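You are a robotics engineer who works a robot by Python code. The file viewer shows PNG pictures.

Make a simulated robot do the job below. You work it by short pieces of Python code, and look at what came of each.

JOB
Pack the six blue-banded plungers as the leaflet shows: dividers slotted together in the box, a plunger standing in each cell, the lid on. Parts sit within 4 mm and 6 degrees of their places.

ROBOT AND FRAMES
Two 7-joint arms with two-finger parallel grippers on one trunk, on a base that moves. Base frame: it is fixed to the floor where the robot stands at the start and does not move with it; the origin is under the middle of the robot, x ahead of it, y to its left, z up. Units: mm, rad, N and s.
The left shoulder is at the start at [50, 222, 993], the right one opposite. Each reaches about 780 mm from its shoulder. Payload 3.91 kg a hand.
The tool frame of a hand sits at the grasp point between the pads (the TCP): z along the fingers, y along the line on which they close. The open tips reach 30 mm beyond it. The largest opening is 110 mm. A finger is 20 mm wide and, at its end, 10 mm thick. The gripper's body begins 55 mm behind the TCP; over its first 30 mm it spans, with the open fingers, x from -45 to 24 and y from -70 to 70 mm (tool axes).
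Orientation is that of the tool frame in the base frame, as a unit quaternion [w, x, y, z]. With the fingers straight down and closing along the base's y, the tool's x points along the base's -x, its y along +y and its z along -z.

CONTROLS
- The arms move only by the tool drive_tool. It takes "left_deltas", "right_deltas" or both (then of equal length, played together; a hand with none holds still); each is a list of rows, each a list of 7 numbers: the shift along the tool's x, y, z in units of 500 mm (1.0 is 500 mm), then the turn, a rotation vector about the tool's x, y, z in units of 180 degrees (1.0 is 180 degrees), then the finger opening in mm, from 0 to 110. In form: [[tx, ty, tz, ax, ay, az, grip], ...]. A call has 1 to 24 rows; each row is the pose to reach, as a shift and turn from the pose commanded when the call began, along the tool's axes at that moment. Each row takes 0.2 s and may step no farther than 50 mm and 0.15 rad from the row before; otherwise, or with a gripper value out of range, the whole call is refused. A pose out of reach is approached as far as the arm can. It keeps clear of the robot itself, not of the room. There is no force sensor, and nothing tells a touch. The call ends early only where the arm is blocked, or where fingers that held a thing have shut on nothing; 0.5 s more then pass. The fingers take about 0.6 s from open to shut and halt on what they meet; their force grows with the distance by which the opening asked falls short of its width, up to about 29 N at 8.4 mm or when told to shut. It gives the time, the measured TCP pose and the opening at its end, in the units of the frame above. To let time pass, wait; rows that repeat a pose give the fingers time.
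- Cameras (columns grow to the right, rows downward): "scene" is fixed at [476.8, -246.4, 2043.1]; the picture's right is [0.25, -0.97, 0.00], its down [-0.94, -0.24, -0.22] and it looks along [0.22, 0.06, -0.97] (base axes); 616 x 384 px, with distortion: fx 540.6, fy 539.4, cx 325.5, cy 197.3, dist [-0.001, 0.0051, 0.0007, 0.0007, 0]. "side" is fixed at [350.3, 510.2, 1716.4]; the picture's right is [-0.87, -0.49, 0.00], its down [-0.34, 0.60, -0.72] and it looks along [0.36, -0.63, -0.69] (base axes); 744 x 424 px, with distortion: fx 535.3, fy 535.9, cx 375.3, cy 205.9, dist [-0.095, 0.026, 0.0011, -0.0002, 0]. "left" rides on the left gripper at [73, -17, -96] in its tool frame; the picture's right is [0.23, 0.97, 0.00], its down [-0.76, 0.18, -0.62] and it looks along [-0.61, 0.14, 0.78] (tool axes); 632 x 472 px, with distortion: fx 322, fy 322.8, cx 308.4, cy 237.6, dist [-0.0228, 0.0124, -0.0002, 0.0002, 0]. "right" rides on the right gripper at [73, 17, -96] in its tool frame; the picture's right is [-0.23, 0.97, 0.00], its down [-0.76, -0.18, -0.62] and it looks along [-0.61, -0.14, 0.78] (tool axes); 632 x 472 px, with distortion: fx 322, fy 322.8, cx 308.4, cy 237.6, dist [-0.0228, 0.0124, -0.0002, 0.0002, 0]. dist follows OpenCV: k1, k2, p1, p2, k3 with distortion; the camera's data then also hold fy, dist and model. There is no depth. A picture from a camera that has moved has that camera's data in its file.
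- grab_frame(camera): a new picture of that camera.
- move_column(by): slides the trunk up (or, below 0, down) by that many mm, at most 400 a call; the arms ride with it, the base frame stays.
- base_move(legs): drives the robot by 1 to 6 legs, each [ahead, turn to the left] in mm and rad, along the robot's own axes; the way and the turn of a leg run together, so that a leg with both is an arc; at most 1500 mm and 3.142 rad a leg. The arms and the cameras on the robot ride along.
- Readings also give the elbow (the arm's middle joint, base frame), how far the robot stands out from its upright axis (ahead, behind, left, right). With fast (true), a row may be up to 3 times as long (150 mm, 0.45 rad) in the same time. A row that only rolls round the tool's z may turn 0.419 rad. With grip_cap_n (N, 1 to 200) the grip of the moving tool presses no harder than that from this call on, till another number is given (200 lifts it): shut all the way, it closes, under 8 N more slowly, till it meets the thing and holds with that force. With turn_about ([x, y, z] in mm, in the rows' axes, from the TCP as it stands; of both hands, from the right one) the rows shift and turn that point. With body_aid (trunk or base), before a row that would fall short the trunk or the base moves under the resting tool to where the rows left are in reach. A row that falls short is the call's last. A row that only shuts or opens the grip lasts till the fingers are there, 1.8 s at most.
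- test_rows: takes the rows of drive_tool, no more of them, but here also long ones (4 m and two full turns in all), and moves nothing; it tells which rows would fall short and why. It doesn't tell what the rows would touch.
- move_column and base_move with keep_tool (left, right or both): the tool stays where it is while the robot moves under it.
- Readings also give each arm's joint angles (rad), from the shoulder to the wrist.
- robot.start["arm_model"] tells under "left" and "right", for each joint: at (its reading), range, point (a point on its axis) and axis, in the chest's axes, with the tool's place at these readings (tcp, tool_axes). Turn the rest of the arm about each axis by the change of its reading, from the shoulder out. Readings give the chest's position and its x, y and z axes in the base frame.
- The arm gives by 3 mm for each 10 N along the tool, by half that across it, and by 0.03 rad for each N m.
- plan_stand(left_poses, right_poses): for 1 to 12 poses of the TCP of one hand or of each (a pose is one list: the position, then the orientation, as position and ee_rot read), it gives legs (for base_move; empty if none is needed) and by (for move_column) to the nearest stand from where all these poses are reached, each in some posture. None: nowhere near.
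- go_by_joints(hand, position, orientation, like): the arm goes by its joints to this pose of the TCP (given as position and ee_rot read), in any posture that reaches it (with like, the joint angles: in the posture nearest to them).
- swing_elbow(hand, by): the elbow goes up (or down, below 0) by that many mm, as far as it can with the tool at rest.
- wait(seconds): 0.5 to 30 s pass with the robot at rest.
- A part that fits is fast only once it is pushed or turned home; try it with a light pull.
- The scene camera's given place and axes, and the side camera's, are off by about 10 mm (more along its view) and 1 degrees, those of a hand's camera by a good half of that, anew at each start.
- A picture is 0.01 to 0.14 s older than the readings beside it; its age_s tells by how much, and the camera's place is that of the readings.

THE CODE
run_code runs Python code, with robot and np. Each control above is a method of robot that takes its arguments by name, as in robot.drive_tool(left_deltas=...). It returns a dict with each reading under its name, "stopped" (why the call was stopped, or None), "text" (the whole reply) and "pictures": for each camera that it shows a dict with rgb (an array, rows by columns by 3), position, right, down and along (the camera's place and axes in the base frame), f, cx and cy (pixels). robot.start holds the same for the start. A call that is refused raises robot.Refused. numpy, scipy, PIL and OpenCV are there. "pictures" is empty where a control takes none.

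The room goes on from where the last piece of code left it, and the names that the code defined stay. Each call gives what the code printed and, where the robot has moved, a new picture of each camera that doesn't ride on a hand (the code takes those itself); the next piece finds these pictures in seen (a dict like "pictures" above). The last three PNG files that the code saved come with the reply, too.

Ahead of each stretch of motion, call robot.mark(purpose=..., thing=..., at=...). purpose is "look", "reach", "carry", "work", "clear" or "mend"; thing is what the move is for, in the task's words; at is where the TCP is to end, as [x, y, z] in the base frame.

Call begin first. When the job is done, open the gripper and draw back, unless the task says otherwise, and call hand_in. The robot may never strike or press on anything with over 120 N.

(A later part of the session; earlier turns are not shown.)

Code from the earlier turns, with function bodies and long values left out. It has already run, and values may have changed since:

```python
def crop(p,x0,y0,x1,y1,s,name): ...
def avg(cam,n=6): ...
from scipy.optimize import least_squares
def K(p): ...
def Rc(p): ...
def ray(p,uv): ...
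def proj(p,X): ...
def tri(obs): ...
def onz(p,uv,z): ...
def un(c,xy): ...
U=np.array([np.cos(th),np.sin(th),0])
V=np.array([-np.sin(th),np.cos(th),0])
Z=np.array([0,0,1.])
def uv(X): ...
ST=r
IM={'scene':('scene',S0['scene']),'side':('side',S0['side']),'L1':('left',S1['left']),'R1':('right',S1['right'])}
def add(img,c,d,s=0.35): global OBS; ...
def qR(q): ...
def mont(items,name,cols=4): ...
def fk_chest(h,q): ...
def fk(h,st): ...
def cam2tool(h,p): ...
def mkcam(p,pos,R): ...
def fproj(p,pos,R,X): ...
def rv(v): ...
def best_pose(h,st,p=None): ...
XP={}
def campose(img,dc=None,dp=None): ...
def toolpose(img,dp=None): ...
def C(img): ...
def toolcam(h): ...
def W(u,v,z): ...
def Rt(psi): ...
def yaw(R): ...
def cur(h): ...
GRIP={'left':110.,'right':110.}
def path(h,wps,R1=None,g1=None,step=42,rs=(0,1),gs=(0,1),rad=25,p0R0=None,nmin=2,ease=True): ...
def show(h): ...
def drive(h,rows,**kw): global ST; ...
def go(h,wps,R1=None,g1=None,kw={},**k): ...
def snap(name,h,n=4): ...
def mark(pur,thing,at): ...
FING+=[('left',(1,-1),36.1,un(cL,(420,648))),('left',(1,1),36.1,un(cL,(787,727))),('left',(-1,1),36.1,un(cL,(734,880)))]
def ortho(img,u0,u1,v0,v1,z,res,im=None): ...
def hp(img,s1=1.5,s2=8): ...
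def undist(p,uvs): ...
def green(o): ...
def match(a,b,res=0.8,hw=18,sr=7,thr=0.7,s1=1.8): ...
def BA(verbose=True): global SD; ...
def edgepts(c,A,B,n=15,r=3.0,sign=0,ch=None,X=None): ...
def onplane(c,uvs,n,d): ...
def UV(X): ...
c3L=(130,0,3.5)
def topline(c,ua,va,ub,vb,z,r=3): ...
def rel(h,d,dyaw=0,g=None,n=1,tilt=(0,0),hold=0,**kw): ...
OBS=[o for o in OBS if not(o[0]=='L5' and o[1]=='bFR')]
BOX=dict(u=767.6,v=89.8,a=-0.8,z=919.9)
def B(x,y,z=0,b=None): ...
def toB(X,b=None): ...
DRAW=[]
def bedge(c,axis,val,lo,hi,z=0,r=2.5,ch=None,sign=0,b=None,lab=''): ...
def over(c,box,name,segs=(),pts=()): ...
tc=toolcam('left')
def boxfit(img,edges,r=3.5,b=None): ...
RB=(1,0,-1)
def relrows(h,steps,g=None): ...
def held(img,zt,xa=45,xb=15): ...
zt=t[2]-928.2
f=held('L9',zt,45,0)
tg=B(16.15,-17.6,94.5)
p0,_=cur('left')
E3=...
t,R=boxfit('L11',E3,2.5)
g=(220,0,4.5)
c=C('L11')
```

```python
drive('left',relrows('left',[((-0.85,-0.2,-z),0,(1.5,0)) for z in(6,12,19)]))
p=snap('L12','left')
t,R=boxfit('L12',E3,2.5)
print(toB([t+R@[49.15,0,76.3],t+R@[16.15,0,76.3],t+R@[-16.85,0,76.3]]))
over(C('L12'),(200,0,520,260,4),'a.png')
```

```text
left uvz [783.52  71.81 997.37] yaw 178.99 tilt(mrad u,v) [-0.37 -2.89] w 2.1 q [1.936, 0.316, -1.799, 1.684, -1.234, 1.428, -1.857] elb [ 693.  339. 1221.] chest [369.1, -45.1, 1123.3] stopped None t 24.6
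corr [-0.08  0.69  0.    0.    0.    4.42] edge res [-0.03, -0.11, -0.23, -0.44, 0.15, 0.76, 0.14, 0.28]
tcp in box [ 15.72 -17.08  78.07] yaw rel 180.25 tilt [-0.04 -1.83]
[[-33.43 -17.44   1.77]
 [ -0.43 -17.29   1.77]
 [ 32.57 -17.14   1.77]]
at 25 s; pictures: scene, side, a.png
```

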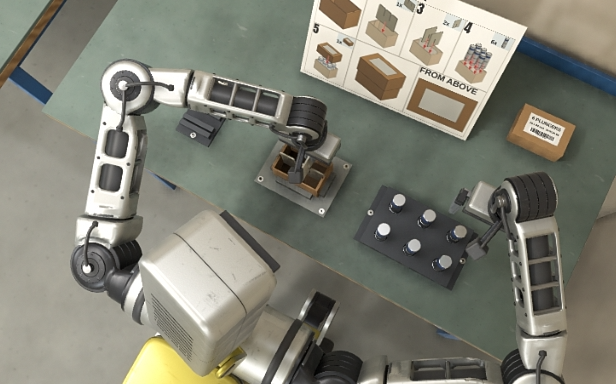

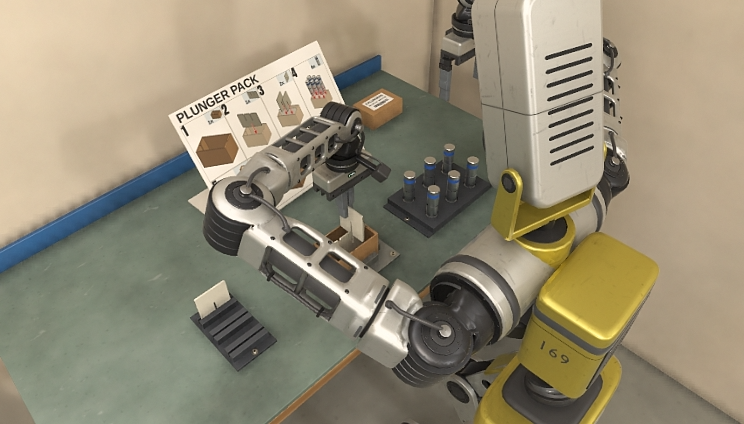

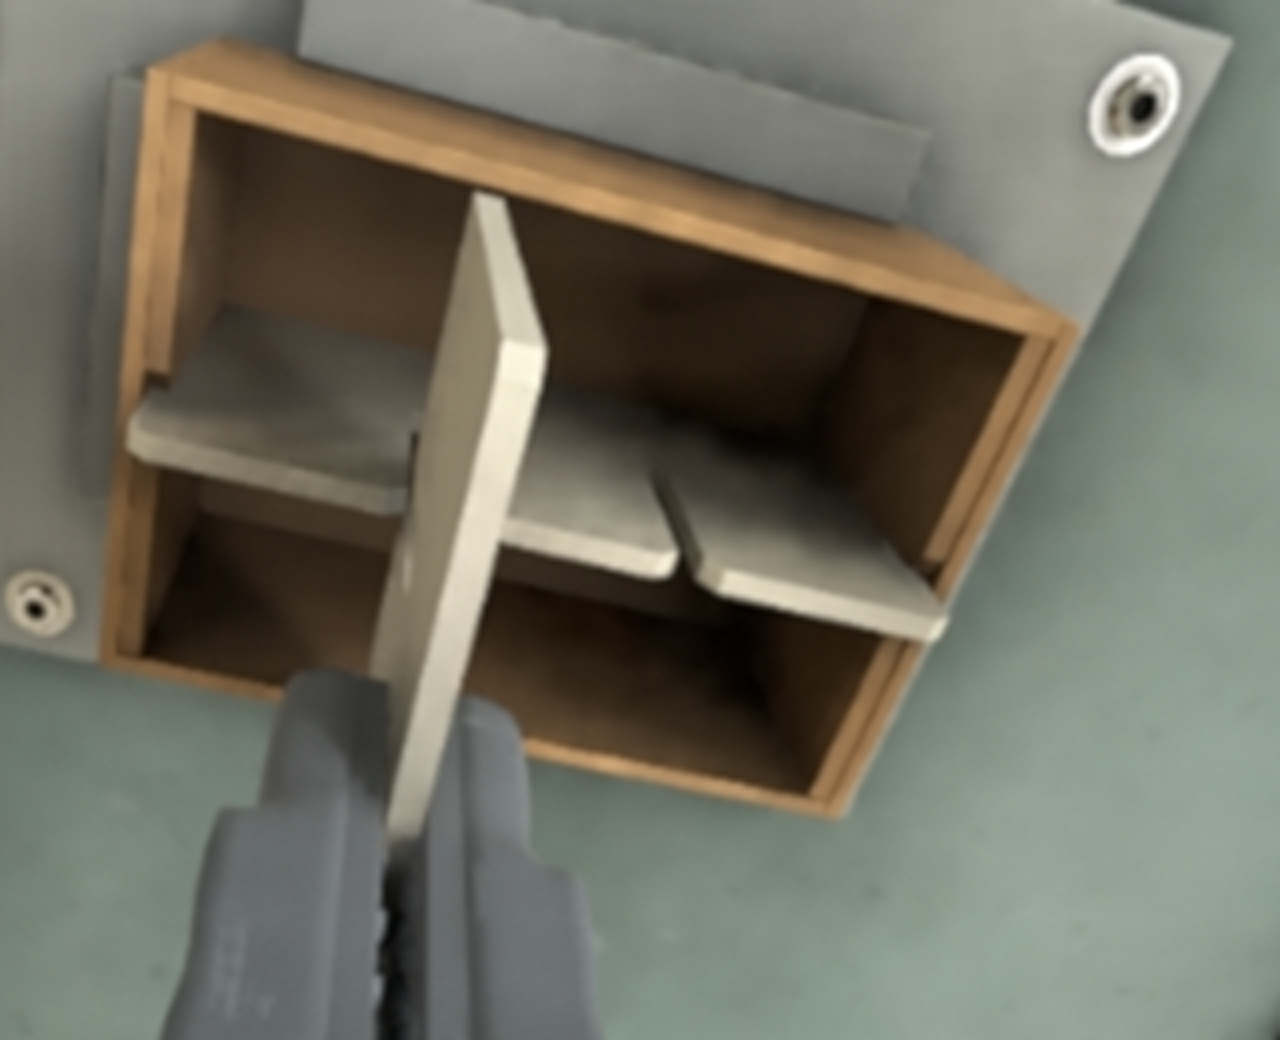

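```python
drive('left',relrows('left',[((0.55+z*0.004,0.005*z,-z),-0.1) for z in(3,8,16,27,39,50,58,62,64)]))
p=snap('L13','left')
E4=E3[:4]+[(1,50.6,-30,30,0,None,0),(1,56.15,-33,33,0,RB,0),(0,33.65,15,45,0,None,0)]
t,R=boxfit('L13',E4,3)
print(toB([t+R@[49.15,0,76.3],t+R@[16.15,0,76.3],t+R@[-16.85,0,76.3]]))
over(C('L13'),(140,0,632,380,2.7),'a.png')
```

```text
left uvz [784.35  72.21 934.85] yaw 178.93 tilt(mrad u,v) [ 0.13 -2.24] w 2.1 q [1.827, 0.305, -1.869, 1.705, -1.351, 1.326, -1.827] elb [ 696.  340. 1188.] chest [369.1, -45.1, 1123.3] stopped None t 26.6
corr [-0.12  0.56  0.    0.    0.    1.5 ] edge res [-0.01, -0.01, 0.03, -0.19, -0.13, 0.55, 0.11]
tcp in box [ 16.79 -16.83  15.  ] yaw rel 180.03 tilt [ 0.03 -1.78]
[[-32.35 -17.   -61.31]
 [  0.65 -16.98 -61.31]
 [ 33.65 -16.96 -61.3 ]]
at 27 s; pictures: scene, side, a.png
```

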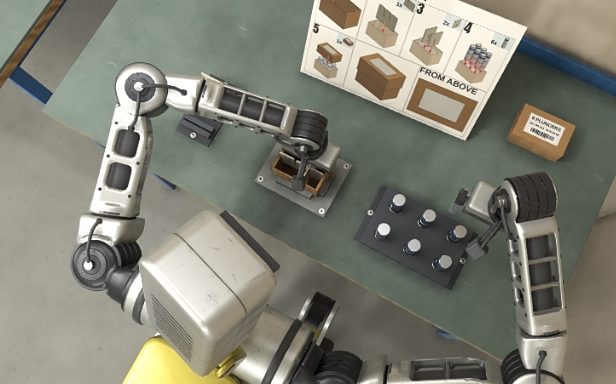

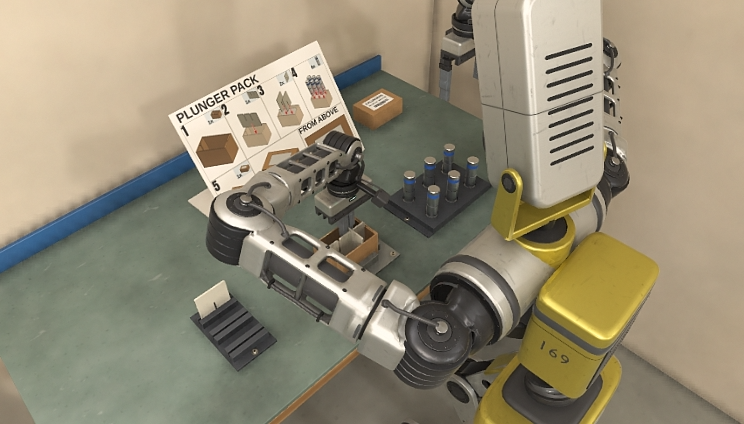

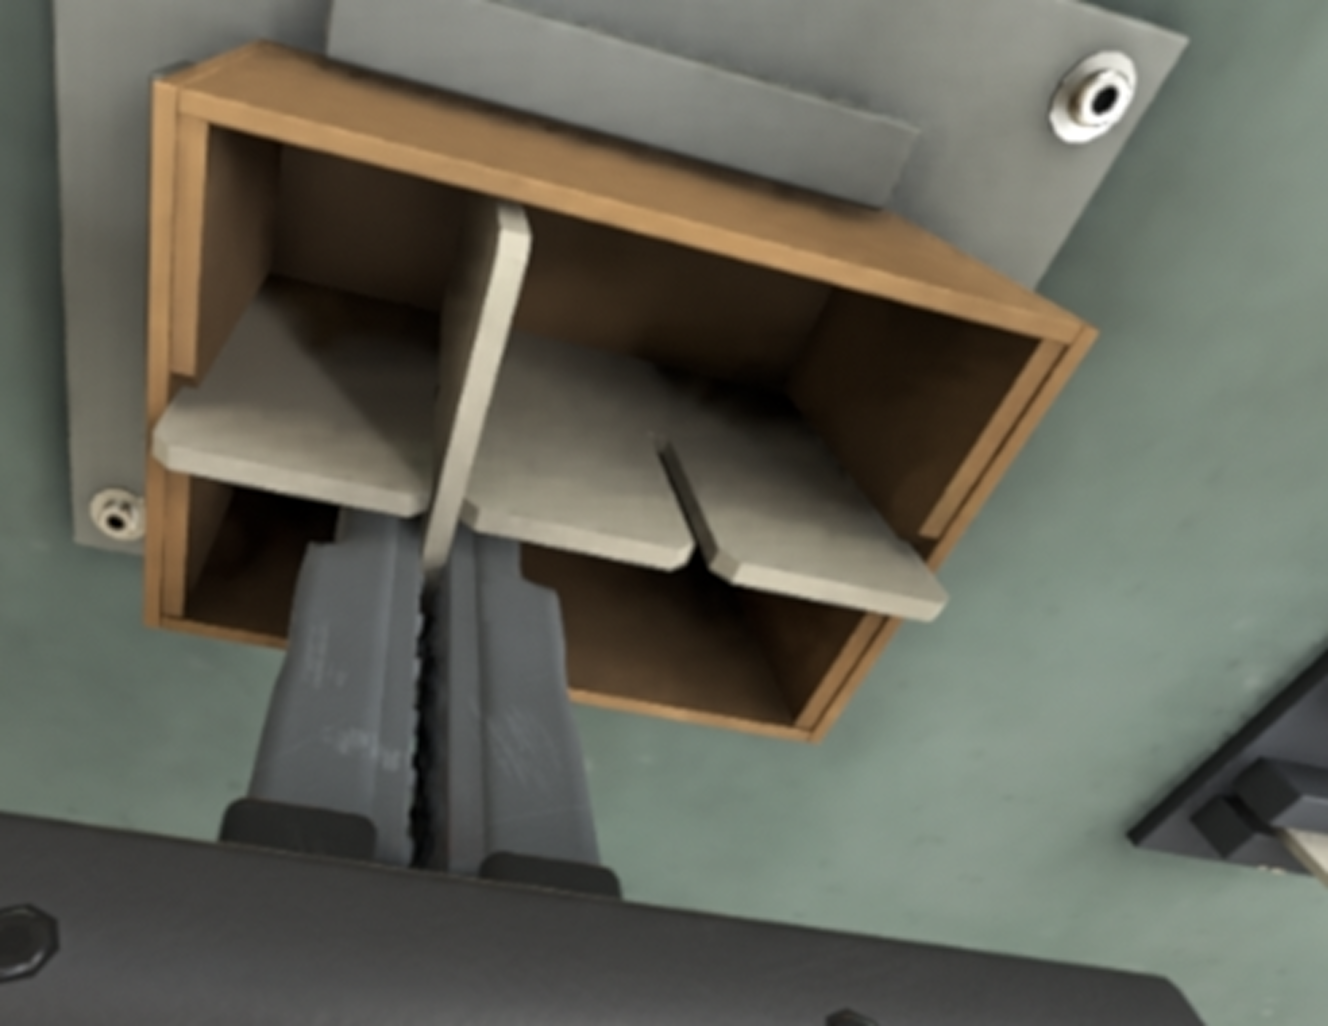

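```python
p0,R0=cur('left')
mark('clear','short divider',p0+55*Z)
drive('left',relrows('left',[((0,0,0),)],20))
tg=W(852.1,373.3,936)
mark('reach','short divider',tg)
go('left',[p0+80*Z,tg+80*Z,tg],Rt(268.95),20,step=40,rad=40,rs=(.11,.87))
p=snap('L14','left');crop(p,130,0,480,340,3.5,'a.png')
t,R=toolpose('L14');zt=t[2]-928.2
f=held('L14',zt,45,0)
```

```text
left uvz [784.73  71.68 933.52] yaw 178.98 tilt(mrad u,v) [-0.33 -1.73] w 20.1 q [1.824, 0.305, -1.871, 1.703, -1.353, 1.325, -1.827] elb [ 699.  341. 1187.] chest [369.1, -45.1, 1123.3] stopped None t 27.2
left uvz [852.22 373.2  935.1 ] yaw 269.03 tilt(mrad u,v) [3.08 1.85] w 20.1 q [1.944, 0.939, -2.103, 1.553, -1.347, 1.353, -1.059] elb [ 597.  498. 1184.] chest [369.8, -44.5, 1122.7] stopped None t 30.7
y at x=0 -2.0107487698922473 1.106874185195918 slope deg [0.13 0.14]
at 31 s; pictures: scene, side, a.png
```

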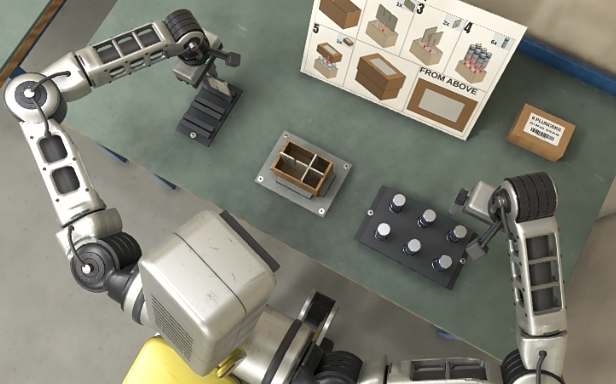

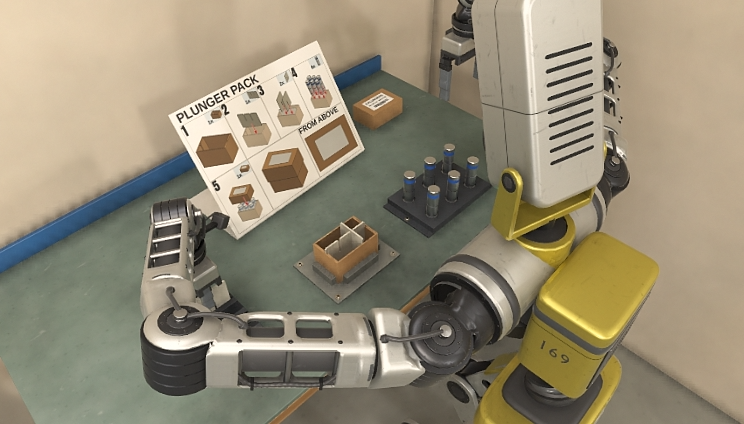

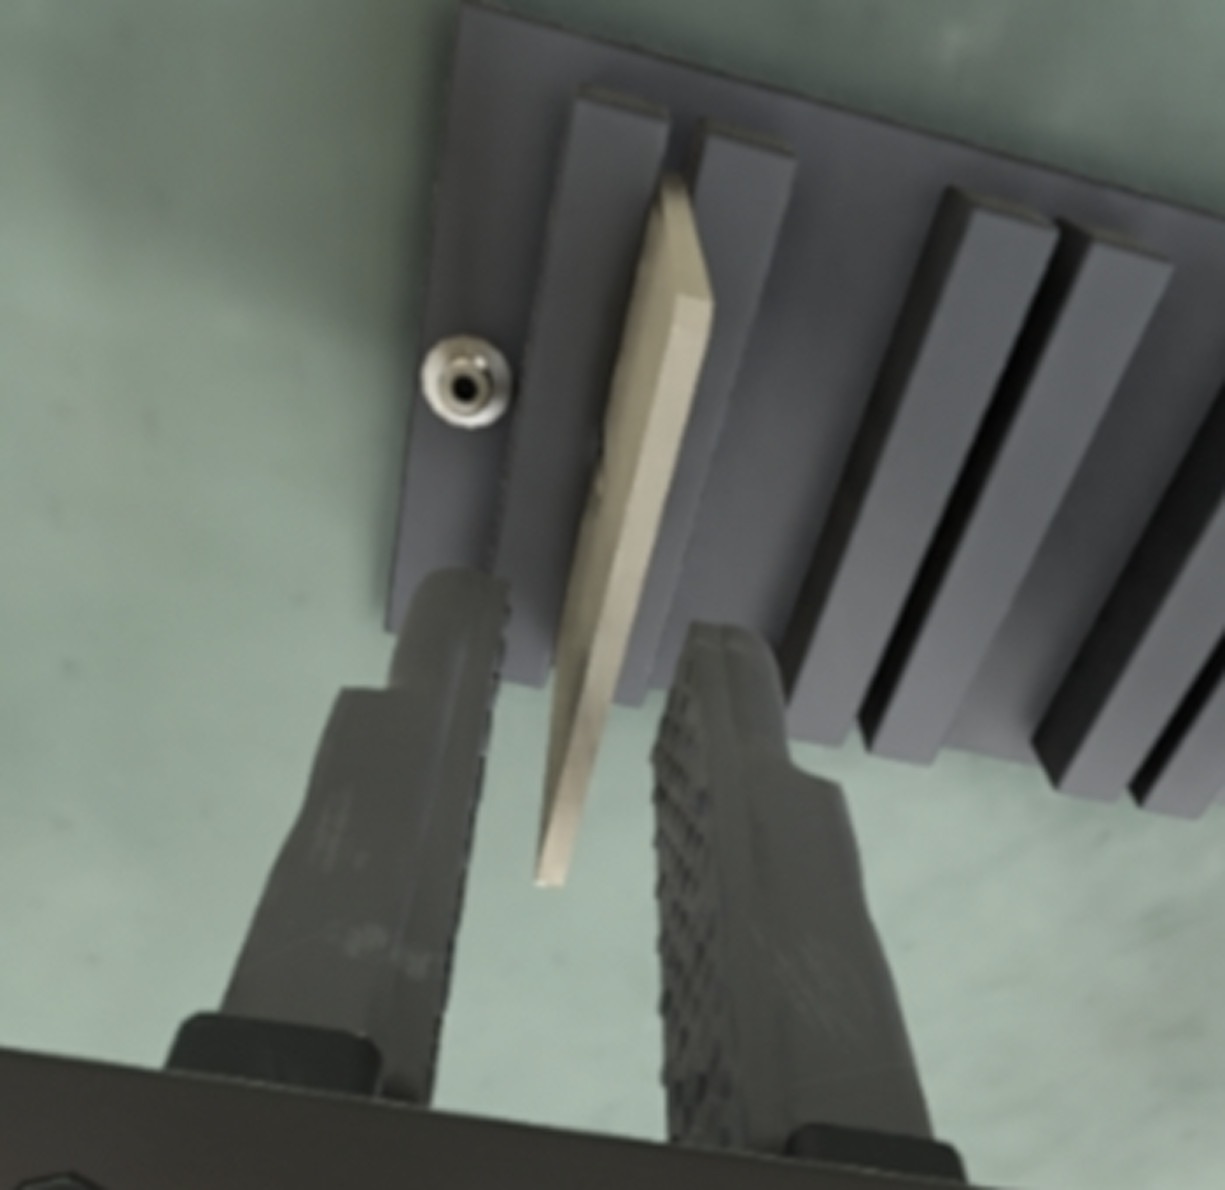

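```python
e=onplane(toolcam('left'),[un(c3L,q) for q in[(688,329),(549,886)]],Z,zt);print(e)
xc=e[:,0].mean();zb=zt+73.2
rel('left',(0.4,0,0),0,g=0,hold=1)
assert 1<ST['left_width']<4
tg=B(xc-0.3,17.15,zb+17.5)
mark('carry','short divider',B(xc,17.15,zb-62))
p0,_=cur('left')
go('left',[p0+95*Z,tg+28*Z,tg],Rt(178.97),step=40,rad=45,rs=(.12,.88))
p=snap('L15','left')
E5=E3[:6]+[(0,33.65,-45,-25,0,None,0),(0,36.2,-50,-25,0,RB,0)]
t,R=boxfit('L15',E5,2.5)
print(toB([t+R@[xc+33,0,zb],t+R@[xc,0,zb],t+R@[xc-33,0,zb]]))
over(C('L15'),(150,0,430,230,4.5),'a.png',pts=DRAW)
```

```text
[[ 46.58  -0.5    6.89]
 [-15.26  -0.41   6.89]]
left uvz [852.44 373.83 937.01] yaw 269.03 tilt(mrad u,v) [4.22 1.09] w 2.2 q [1.946, 0.939, -2.101, 1.553, -1.346, 1.354, -1.059] elb [ 599.  499. 1181.] chest [369.8, -44.5, 1122.7] stopped None t 31.4
left uvz [ 784.63  107.88 1016.41] yaw 178.64 tilt(mrad u,v) [-3.04 -0.76] w 2.2 q [1.984, 0.426, -1.803, 1.738, -1.204, 1.461, -1.922] elb [ 674.  374. 1230.] chest [369.7, -44.6, 1123.0] stopped None t 34.9
corr [-0.78  0.16  0.    0.    0.   -0.69] edge res [0.04, -0.03, 0.07, -0.27, -0.05, 0.3, -0.04, 0.06]
tcp in box [15.49 18.55 96.81] yaw rel 179.62 tilt [-2.92 -0.89]
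[[-33.4   18.8   16.86]
 [ -0.41  18.58  16.77]
 [ 32.59  18.36  16.67]]
at 35 s; pictures: scene, side, a.png
```

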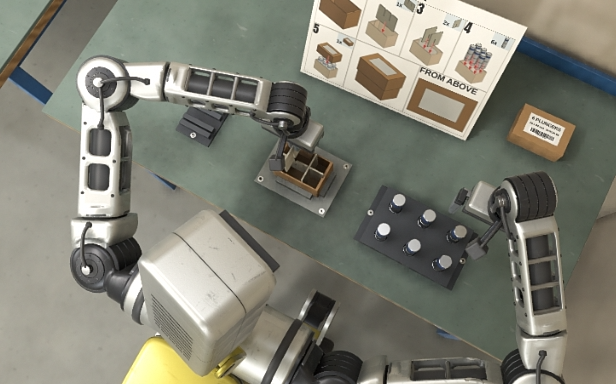

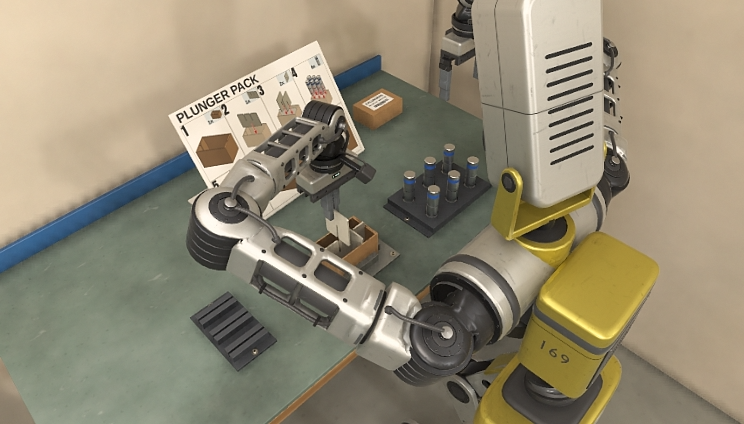

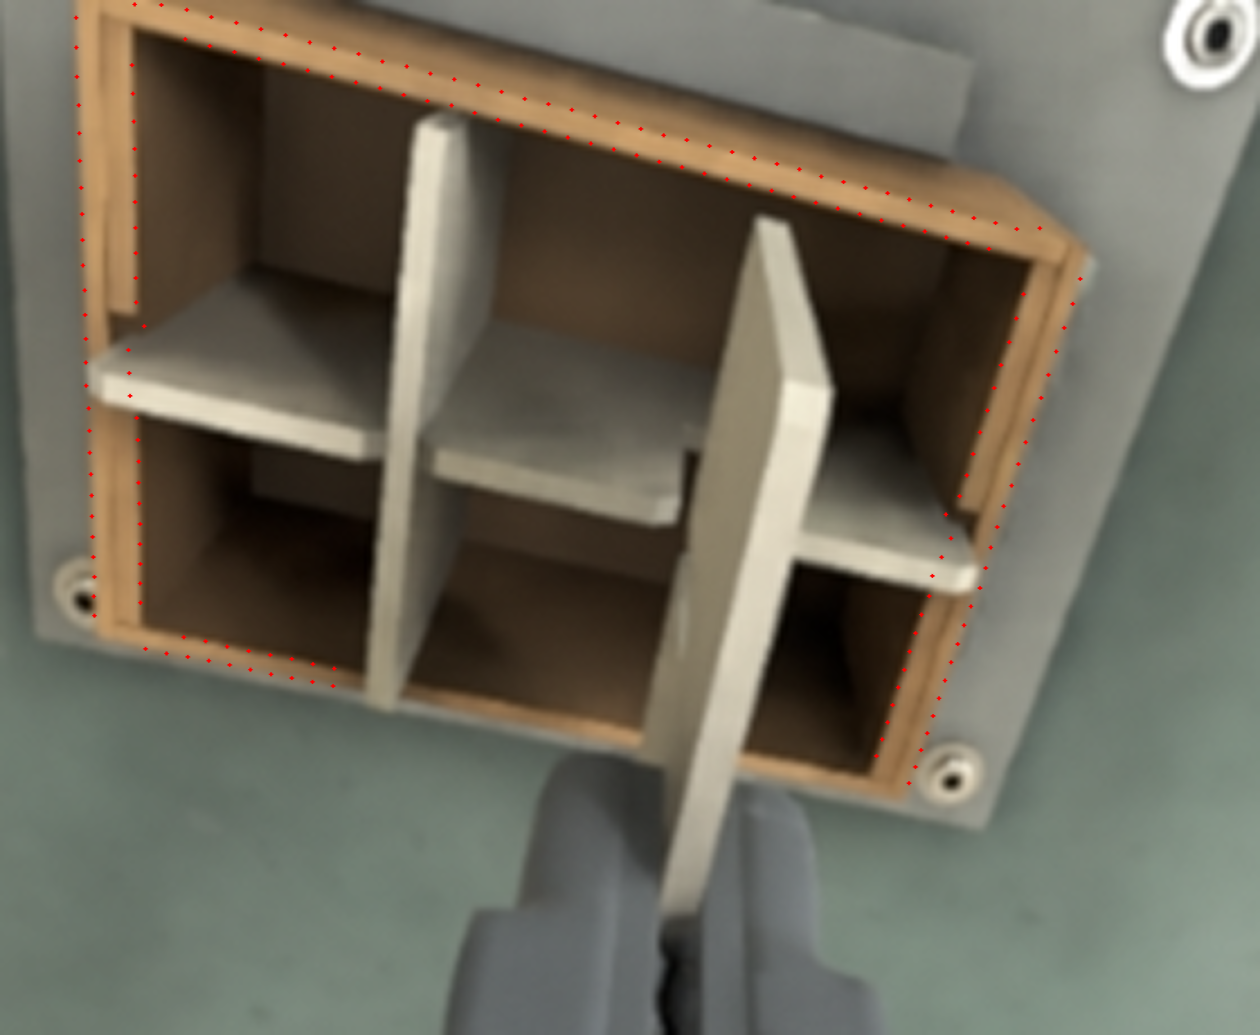

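```python
g=(150,0,4.5);c=C('L15')
print('slot edge',toB(onplane(c,[un(g,(681,503))],Z,BOX['z']+9.3)),'held',onplane(tc,[un(g,(774,218))],Z,zb-2),onplane(tc,[un(g,(809,383))],Z,zt+2))
drive('left',relrows('left',[((0.45,-1.3,-z),0.3,(0,-5)) for z in(3,8,15)]))
p=snap('L16','left')
t,R=boxfit('L16',E5,2.5)
print(toB([t+R@[xc+33,0,zb],t+R@[xc,0,zb],t+R@[xc-33,0,zb]]))
over(C('L16'),(140,0,460,260,4),'a.png')
```

```text
slot edge [[-0.69 16.06  9.3 ]] held [[48.62  0.21 78.09]] [[48.68 -0.02  8.89]]
left uvz [ 783.8   105.92 1001.13] yaw 179.12 tilt(mrad u,v) [-4.2  0. ] w 2.2 q [1.958, 0.419, -1.819, 1.751, -1.232, 1.433, -1.897] elb [ 676.  372. 1226.] chest [369.8, -44.5, 1123.0] stopped None t 35.8
corr [-0.73  0.37  0.    0.    0.   -1.1 ] edge res [0.01, -0.05, 0.02, -0.32, -0.0, 0.41, -0.01, 0.12]
tcp in box [14.9  16.22 81.65] yaw rel 180.06 tilt [-3.75 -0.61]
[[-34.06  16.12   1.74]
 [ -1.06  16.15   1.62]
 [ 31.94  16.18   1.5 ]]
at 36 s; pictures: scene, side, a.png
```

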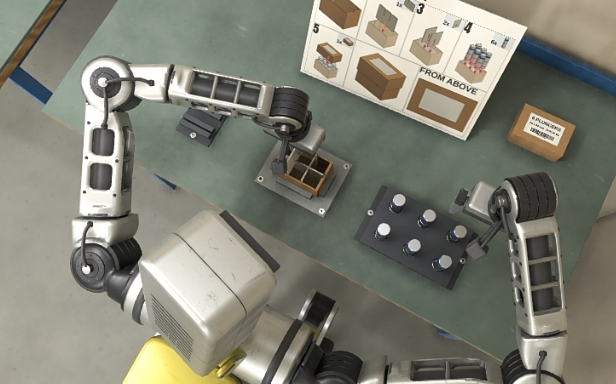

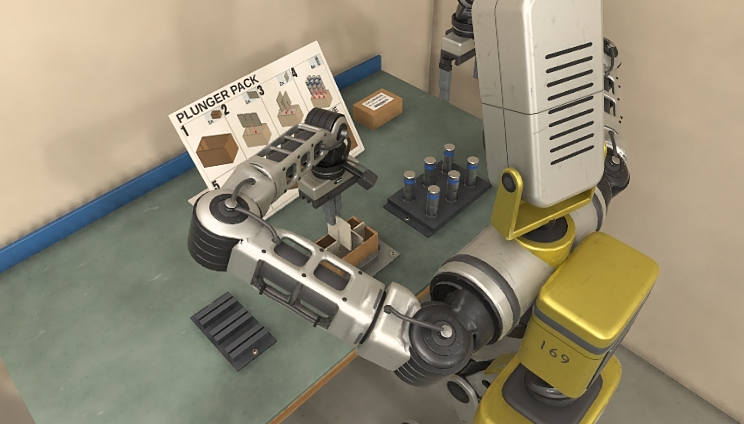

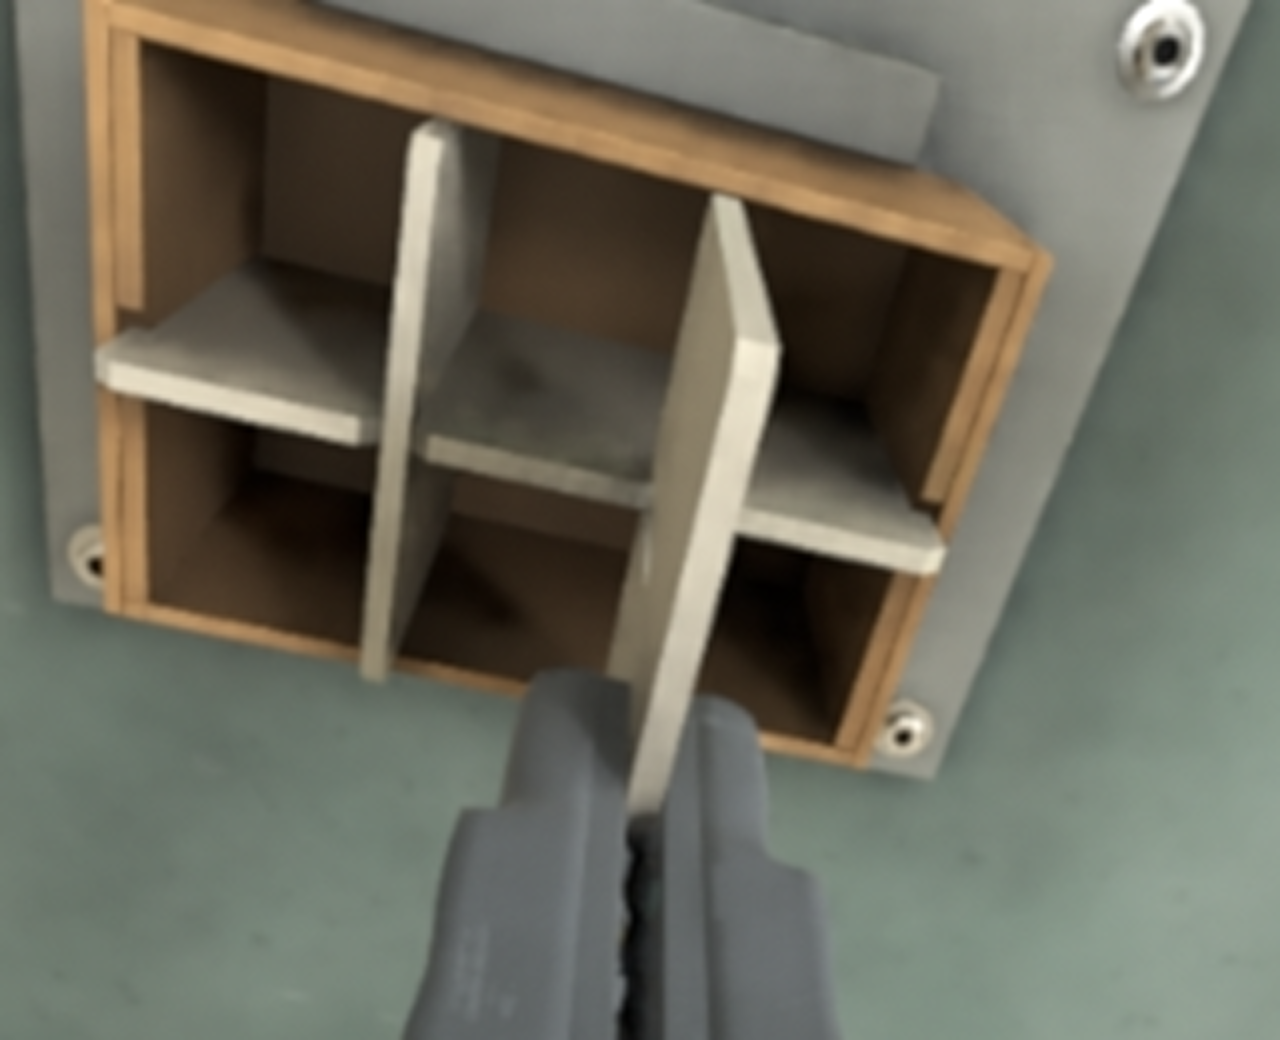

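```python
drive('left',relrows('left',[((1.1,0.8,-z),0) for z in(1,4,9,17,28,40,51,59,62.5,64)]))
p=snap('L17','left')
E6=[(0,-33.65,-30,45,0,None,0),(0,-36.2,-25,50,0,None,0)]+E3[2:6]+[(0,33.65,-45,-25,0,None,0)]
t,R=boxfit('L17',E6,3)
print(toB([t+R@[xc+33,0,zb],t+R@[xc,0,zb],t+R@[xc-33,0,zb]]))
over(C('L17'),(30,0,522,380,2.7),'a.png')
```

```text
left uvz [785.45 106.51 938.65] yaw 179.03 tilt(mrad u,v) [2.24 3.61] w 2.2 q [1.866, 0.405, -1.908, 1.778, -1.346, 1.311, -1.864] elb [ 685.  369. 1198.] chest [369.7, -44.5, 1123.1] stopped None t 38.1
corr [-1.35 -0.07  0.    0.    0.   -0.31] edge res [-0.01, -0.01, 0.09, -0.37, -0.1, 0.34, 0.13]
tcp in box [16.03 17.08 18.88] yaw rel 180.05 tilt [2.21 3.9 ]
[[-32.47  17.36 -61.31]
 [  0.53  17.38 -61.24]
 [ 33.53  17.41 -61.17]]
at 38 s; pictures: scene, side, a.png
```

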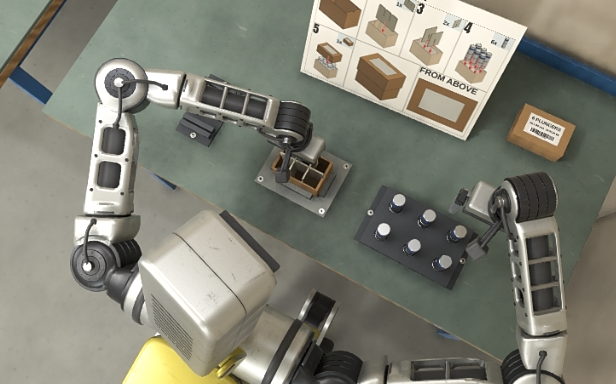

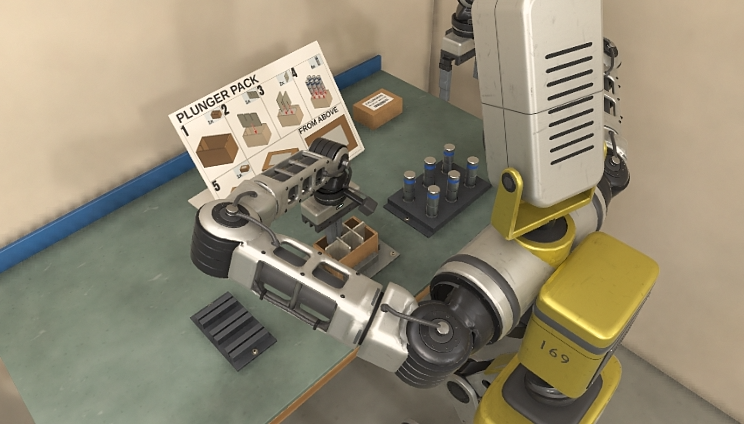

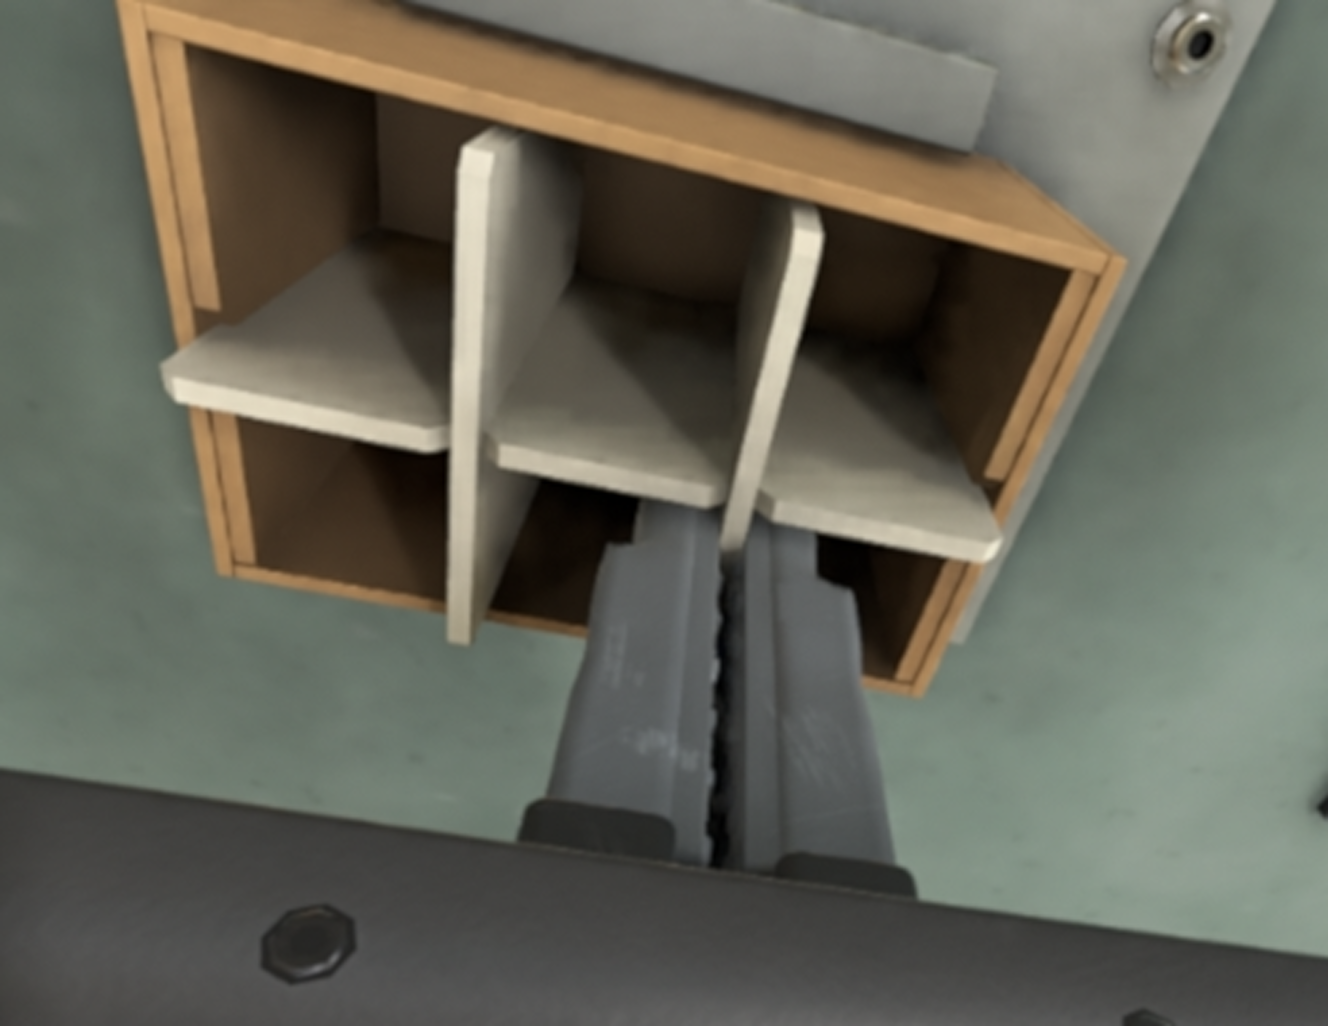

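```python
p0,R0=cur('left')
park=W(770,345,1020)
mark('clear','short divider',park)
drive('left',relrows('left',[((0,0,0),)],20))
RP=Rt(134)
tg=W(788,-130,1015)+2.5*RP[:,0]
lr=path('left',[p0+80*Z,park],None,20,step=40,rad=40)
rr=path('right',[tg+25*Z,tg],RP,46,step=40,rad=25,nmin=len(lr))
print(len(lr),len(rr),robot.test_rows(left_deltas=lr,right_deltas=rr)['text'])
mark('reach','plunger',tg-55*Z)
ST=robot.drive_tool(left_deltas=lr,right_deltas=rr);GRIP['right']=46;show('left');show('right')
p=snap('R2','right');crop(p,60,0,560,360,2.7,'a.png')
p=snap('L18','left');crop(p,0,0,632,360,1.5,'b.png')
```

```text
left uvz [784.4  105.75 936.85] yaw 179.06 tilt(mrad u,v) [1.9  3.15] w 19.9 q [1.864, 0.405, -1.909, 1.777, -1.347, 1.309, -1.864] elb [ 691.  370. 1199.] chest [369.8, -44.5, 1123.1] stopped None t 38.6
9 9 every row is in reach
left uvz [ 769.76  345.6  1020.18] yaw 178.95 tilt(mrad u,v) [ 2.32 -0.06] w 19.9 q [2.07, 1.129, -1.881, 1.916, -1.328, 1.635, -2.4] elb [ 547.  528. 1188.] chest [369.8, -44.5, 1122.8] stopped None t 40.8
right uvz [ 785.2  -128.35 1014.38] yaw 133.83 tilt(mrad u,v) [-3.64 -2.06] w 46.0 q [1.927, 0.784, -1.742, 1.876, -1.306, 1.578, -1.262] elb [ 632. -371. 1198.] chest [369.8, -44.5, 1122.8] stopped None t 40.8
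at 41 s; pictures: scene, side, a.png, b.png
```

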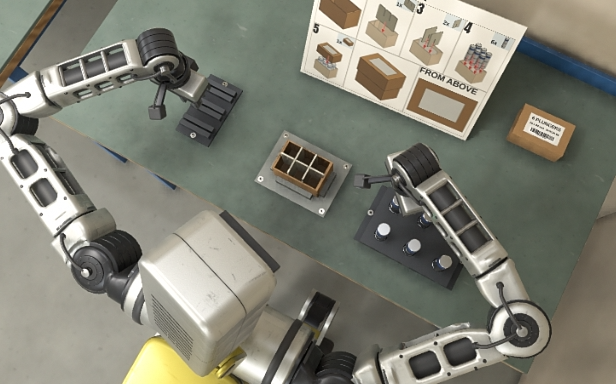

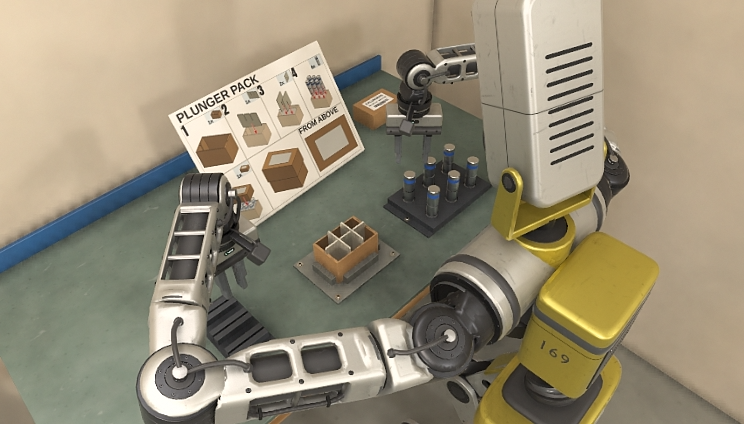

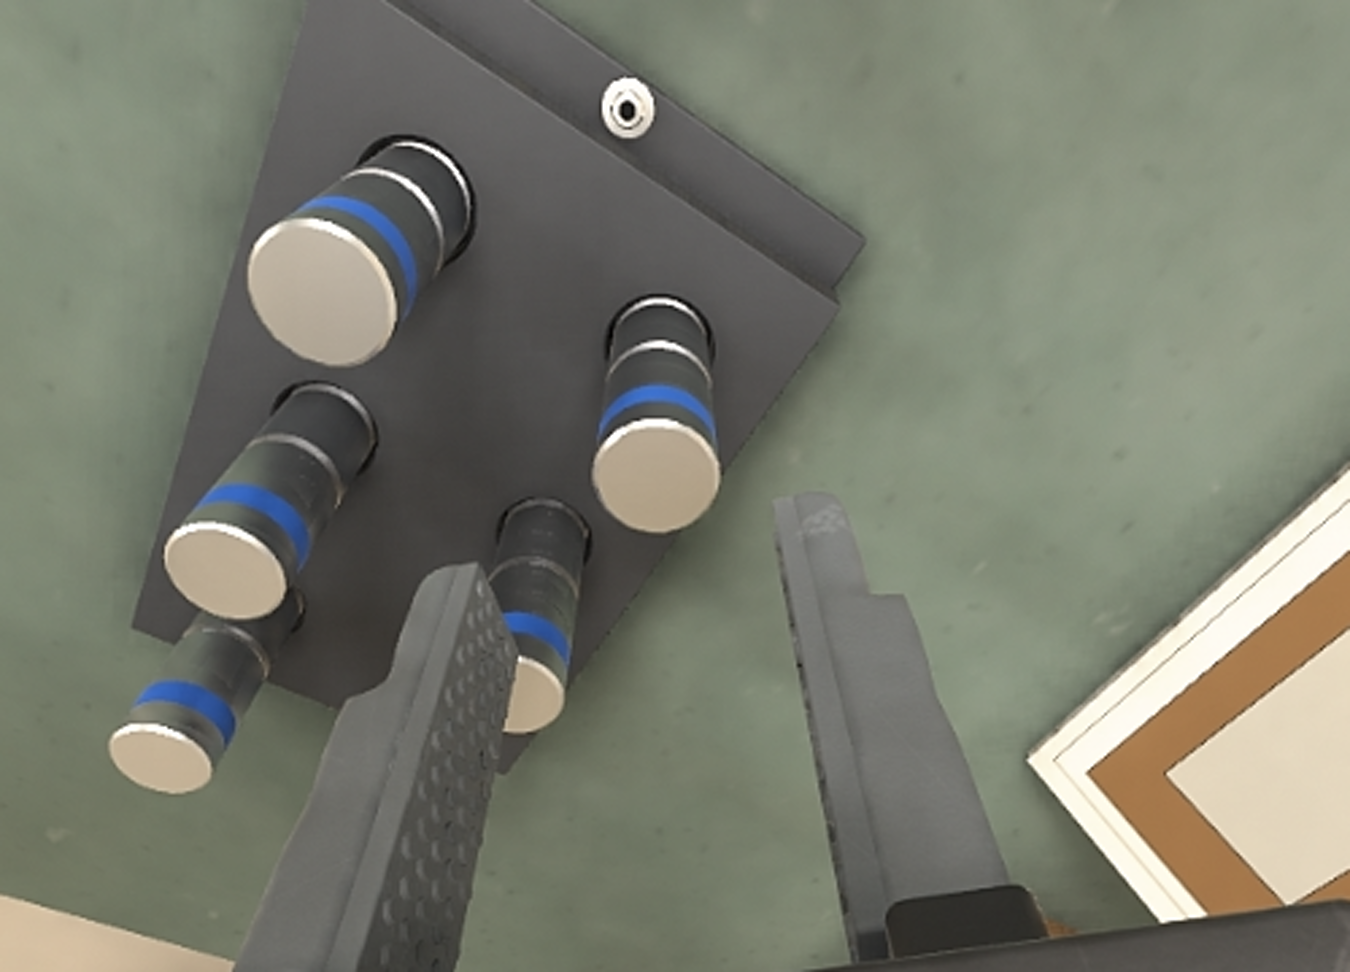

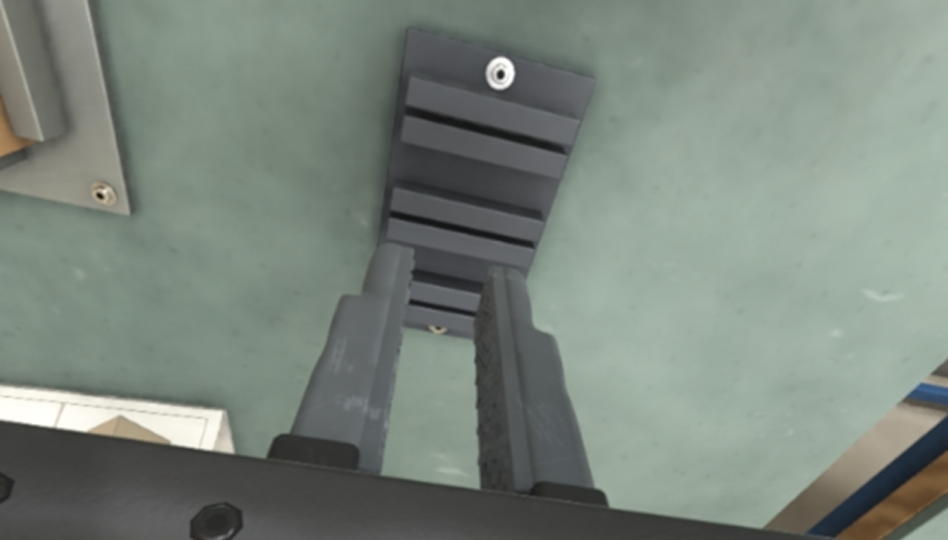

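```python
def circ(c,ctr,rad=14,r=4,ang=(0,360),fixr=False,sign=None,quiet=False):
    ctr=np.array(ctr,float);a=np.radians(np.linspace(ang[0],ang[1],60))
    for it in range(3):
        X=ctr+rad*(np.cos(a)[:,None]*U+np.sin(a)[:,None]*V)
        pp=proj(c,X);t=pp[31]-pp[29];n=np.array([-t[1],t[0]]);sg=np.sign(n@(proj(c,ctr)[0]-pp[30]))
        px=edgepts(c,None,None,r=r if it==0 else 2,sign=sg,X=X);e=onplane(c,px,Z,ctr[2])
        s=least_squares(lambda x:np.r_[np.hypot(e[:,0]-x[0],e[:,1]-x[1])-x[2],(x[2]-rad)*(100 if fixr else 0)],[ctr[0],ctr[1],rad],loss='soft_l1',f_scale=.1)
        ctr[:2]=s.x[:2];rad=s.x[2]
    DRAW.append(px)
    return ctr,rad,np.median(abs(s.fun))
g=(60,0,2.7)
for img,ks in(('R1',['P0','P1','P2']),('R2',['P0','P3','P4','P5'])):
    for k in ks:
        c=C(img);ct,rad,m=circ(c,XP[k]-Z,r=5);print(img,k,uv(ct),rad,m)
        add(img,(0,0,1),{k:proj(c,ct+Z)[0]},0.25)
OBS=[o for o in OBS if not(o[0]=='R1' and o[1]=='P5')]
add('R2',g,{'ps':(627,110),'leafBR':(1028,760)},0.4)
FING+=[('right',(1,-1),46,un(g,(477,562))),('right',(-1,-1),46,un(g,(519,651))),('right',(1,1),46,un(g,(774,499)))]
for b in['R1','scene','side','L1']: match('R2',b)
for b in['L2','scene','L1']: match('L18',b)
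BA(False)
for k in XP:
    if k[0] in 'Pl': print(k,uv(XP[k]),SD[k])
```

```text
R1 P0 [ 788.78 -129.49  940.84] 12.757952799140206 0.09518566098641656
R1 P1 [ 787.5  -199.63  940.88] 12.788420570375514 0.1039402049914262
R1 P2 [ 786.24 -269.86  940.89] 12.912025848136505 0.07929669778061843
R2 P0 [ 789.03 -130.15  940.84] 12.952405344341974 0.06162023734262512
R2 P3 [ 718.91 -128.87  940.94] 12.970124146342032 0.05054040007749272
R2 P4 [ 717.57 -199.1   940.91] 13.019136720649328 0.04938317359763822
R2 P5 [ 716.18 -269.29  940.9 ] 13.082198047163459 0.15089498560008074
R2 R1 66 mean diff [ 0.12 -0.84  0.  ] sd [0.33 0.49 0.  ]
R2 scene 76 mean diff [-0.05 -0.63  0.  ] sd [0.4  0.58 0.  ]
R2 side 54 mean diff [ 0.15 -0.49  0.  ] sd [0.38 0.44 0.  ]
R2 L1 31 mean diff [-0.02 -0.42  0.  ] sd [0.3  0.33 0.  ]
L18 L2 30 mean diff [0.55 0.02 0.  ] sd [0.33 0.32 0.  ]
L18 scene 143 mean diff [0.59 0.09 0.  ] sd [0.3  0.33 0.  ]
L18 L1 136 mean diff [ 0.65 -0.02  0.  ] sd [0.37 0.37 0.  ]
scene [ -7.71   4.91   0.59  14.15   8.98 -15.4 ] +- [1.46 1.26 0.96 0.96 1.23 0.82]
side [-4.43 -3.33 -1.02  3.42 -4.32  1.91] +- [0.99 0.8  1.   0.62 0.77 0.87]
left [-3.16  5.09  4.47 -2.47  4.22  0.56] +- [0.22 0.15 0.34 0.61 0.71 0.96]
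right [ 5.56  6.58  7.55 -5.03 -5.87  3.48] +- [0.27 0.2  0.35 0.96 1.09 1.08]
L1 [-0.01 -0.22  0.12  0.14  0.06 -0.92]
L18 [ 0.41 -0.02  0.07 -0.41 -0.11  0.29]
L2 [-0.14  0.48 -0.33  0.32  1.26  0.34]
L3 [ 0.11 -0.22  0.24  0.52 -0.05 -0.43]
L4 [-0.53 -0.17 -0.35 -0.23 -0.41  0.33]
L5 [-0.21  0.3   0.06 -0.53  0.13 -0.17]
R1 [ 0.55 -0.1   0.13  0.64  0.2  -0.44]
R2 [-0.12  0.01  0.02 -0.62  0.03  0.01]
  big R1 leafBR [-0.1   0.78]
  big scene iNR [-1.02  0.04]
rms 0.6390094856214501 fw [  9.82   1.15 850.34] fing [-0.27  0.63 -0.71  0.79  0.07  0.29 -0.07  0.24  0.56 -0.42 -0.16 -0.97  0.3  -1.7  -0.32 -0.22  0.22 -0.14  0.03 -0.19  0.15 -1.48  0.34  0.03
 -0.08  0.87 -0.32  0.51]
P0 [ 788.7  -129.94  942.7 ] [0.33 0.31 0.5 ]
P1 [ 787.42 -199.79  942.62] [0.42 0.37 0.58]
P2 [ 786.17 -269.82  942.62] [0.45 0.42 0.59]
P3 [ 718.99 -128.83  942.64] [0.35 0.35 0.58]
P4 [ 717.69 -198.8   942.67] [0.4  0.47 0.57]
P5 [ 716.31 -268.83  942.69] [0.45 0.58 0.55]
lFL [1130.68 -285.53  897.65] [0.98 0.73 0.84]
lFR [1131.99 -404.79  897.69] [0.98 0.87 0.84]
lNR [1052.9  -404.91  897.61] [0.92 0.83 0.85]
lNL [1052.54 -285.59  897.64] [0.9  0.67 0.84]
lbNL [1052.94 -285.45  850.07] [1.77 1.01 2.08]
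lbNR [1052.72 -404.92  851.2 ] [1.9  1.64 2.4 ]
labFL [1115.38 -305.09  898.84] [0.96 0.73 0.82]
labFR [1115.95 -385.59  898.84] [0.95 0.83 0.82]
labNR [1067.5  -385.43  898.79] [0.89 0.81 0.82]
labNL [1066.93 -304.92  898.8 ] [0.88 0.7  0.82]
leafBR [1006.1  -204.87  854.88] [0.74 0.59 0.84]
leafBL [984.7  215.13 854.76] [0.79 0.63 0.91]
leafTR [1157.22 -198.14 1113.25] [1.14 0.93 1.33]
at 41 s; pictures: none, as the robot has not moved
```

```python
OFF=2.0;GD=11.5
def gpose(k): return XP[k]+OFF*RP[:,0]+(30-GD)*Z
tg=gpose('P0')
mark('reach','plunger',tg)
go('right',[tg+25*Z,tg],RP,38,step=30,rs=(0,.6),p0R0=toolpose('R2'))
p=snap('R3','right')
def intool(img,k):
    DRAW.clear();c=C(img);ct,rad,m=circ(c,XP[k]-Z,13,r=5);t,R=toolpose(img);e=R.T@(ct+Z-t);print('plunger top in tool',e,'rad',rad,m,'world',uv(ct));return e,ct+Z,t
e,ct,t=intool('R3','P0')
over(C('R3'),(180,60,460,340,3),'a.png',pts=DRAW)
```

```text
right uvz [ 788.63 -127.8   961.19] yaw 133.90 tilt(mrad u,v) [3.6  2.74] w 37.2 q [1.822, 0.794, -1.787, 1.904, -1.419, 1.477, -1.251] elb [ 636. -374. 1173.] chest [369.8, -44.5, 1122.8] stopped None t 42.0
plunger top in tool [-1.41 -0.73 18.41] rad 12.905636529798414 0.13138100701840472 world [ 788.78 -129.98  941.7 ]
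at 42 s; pictures: scene, side, a.png
```

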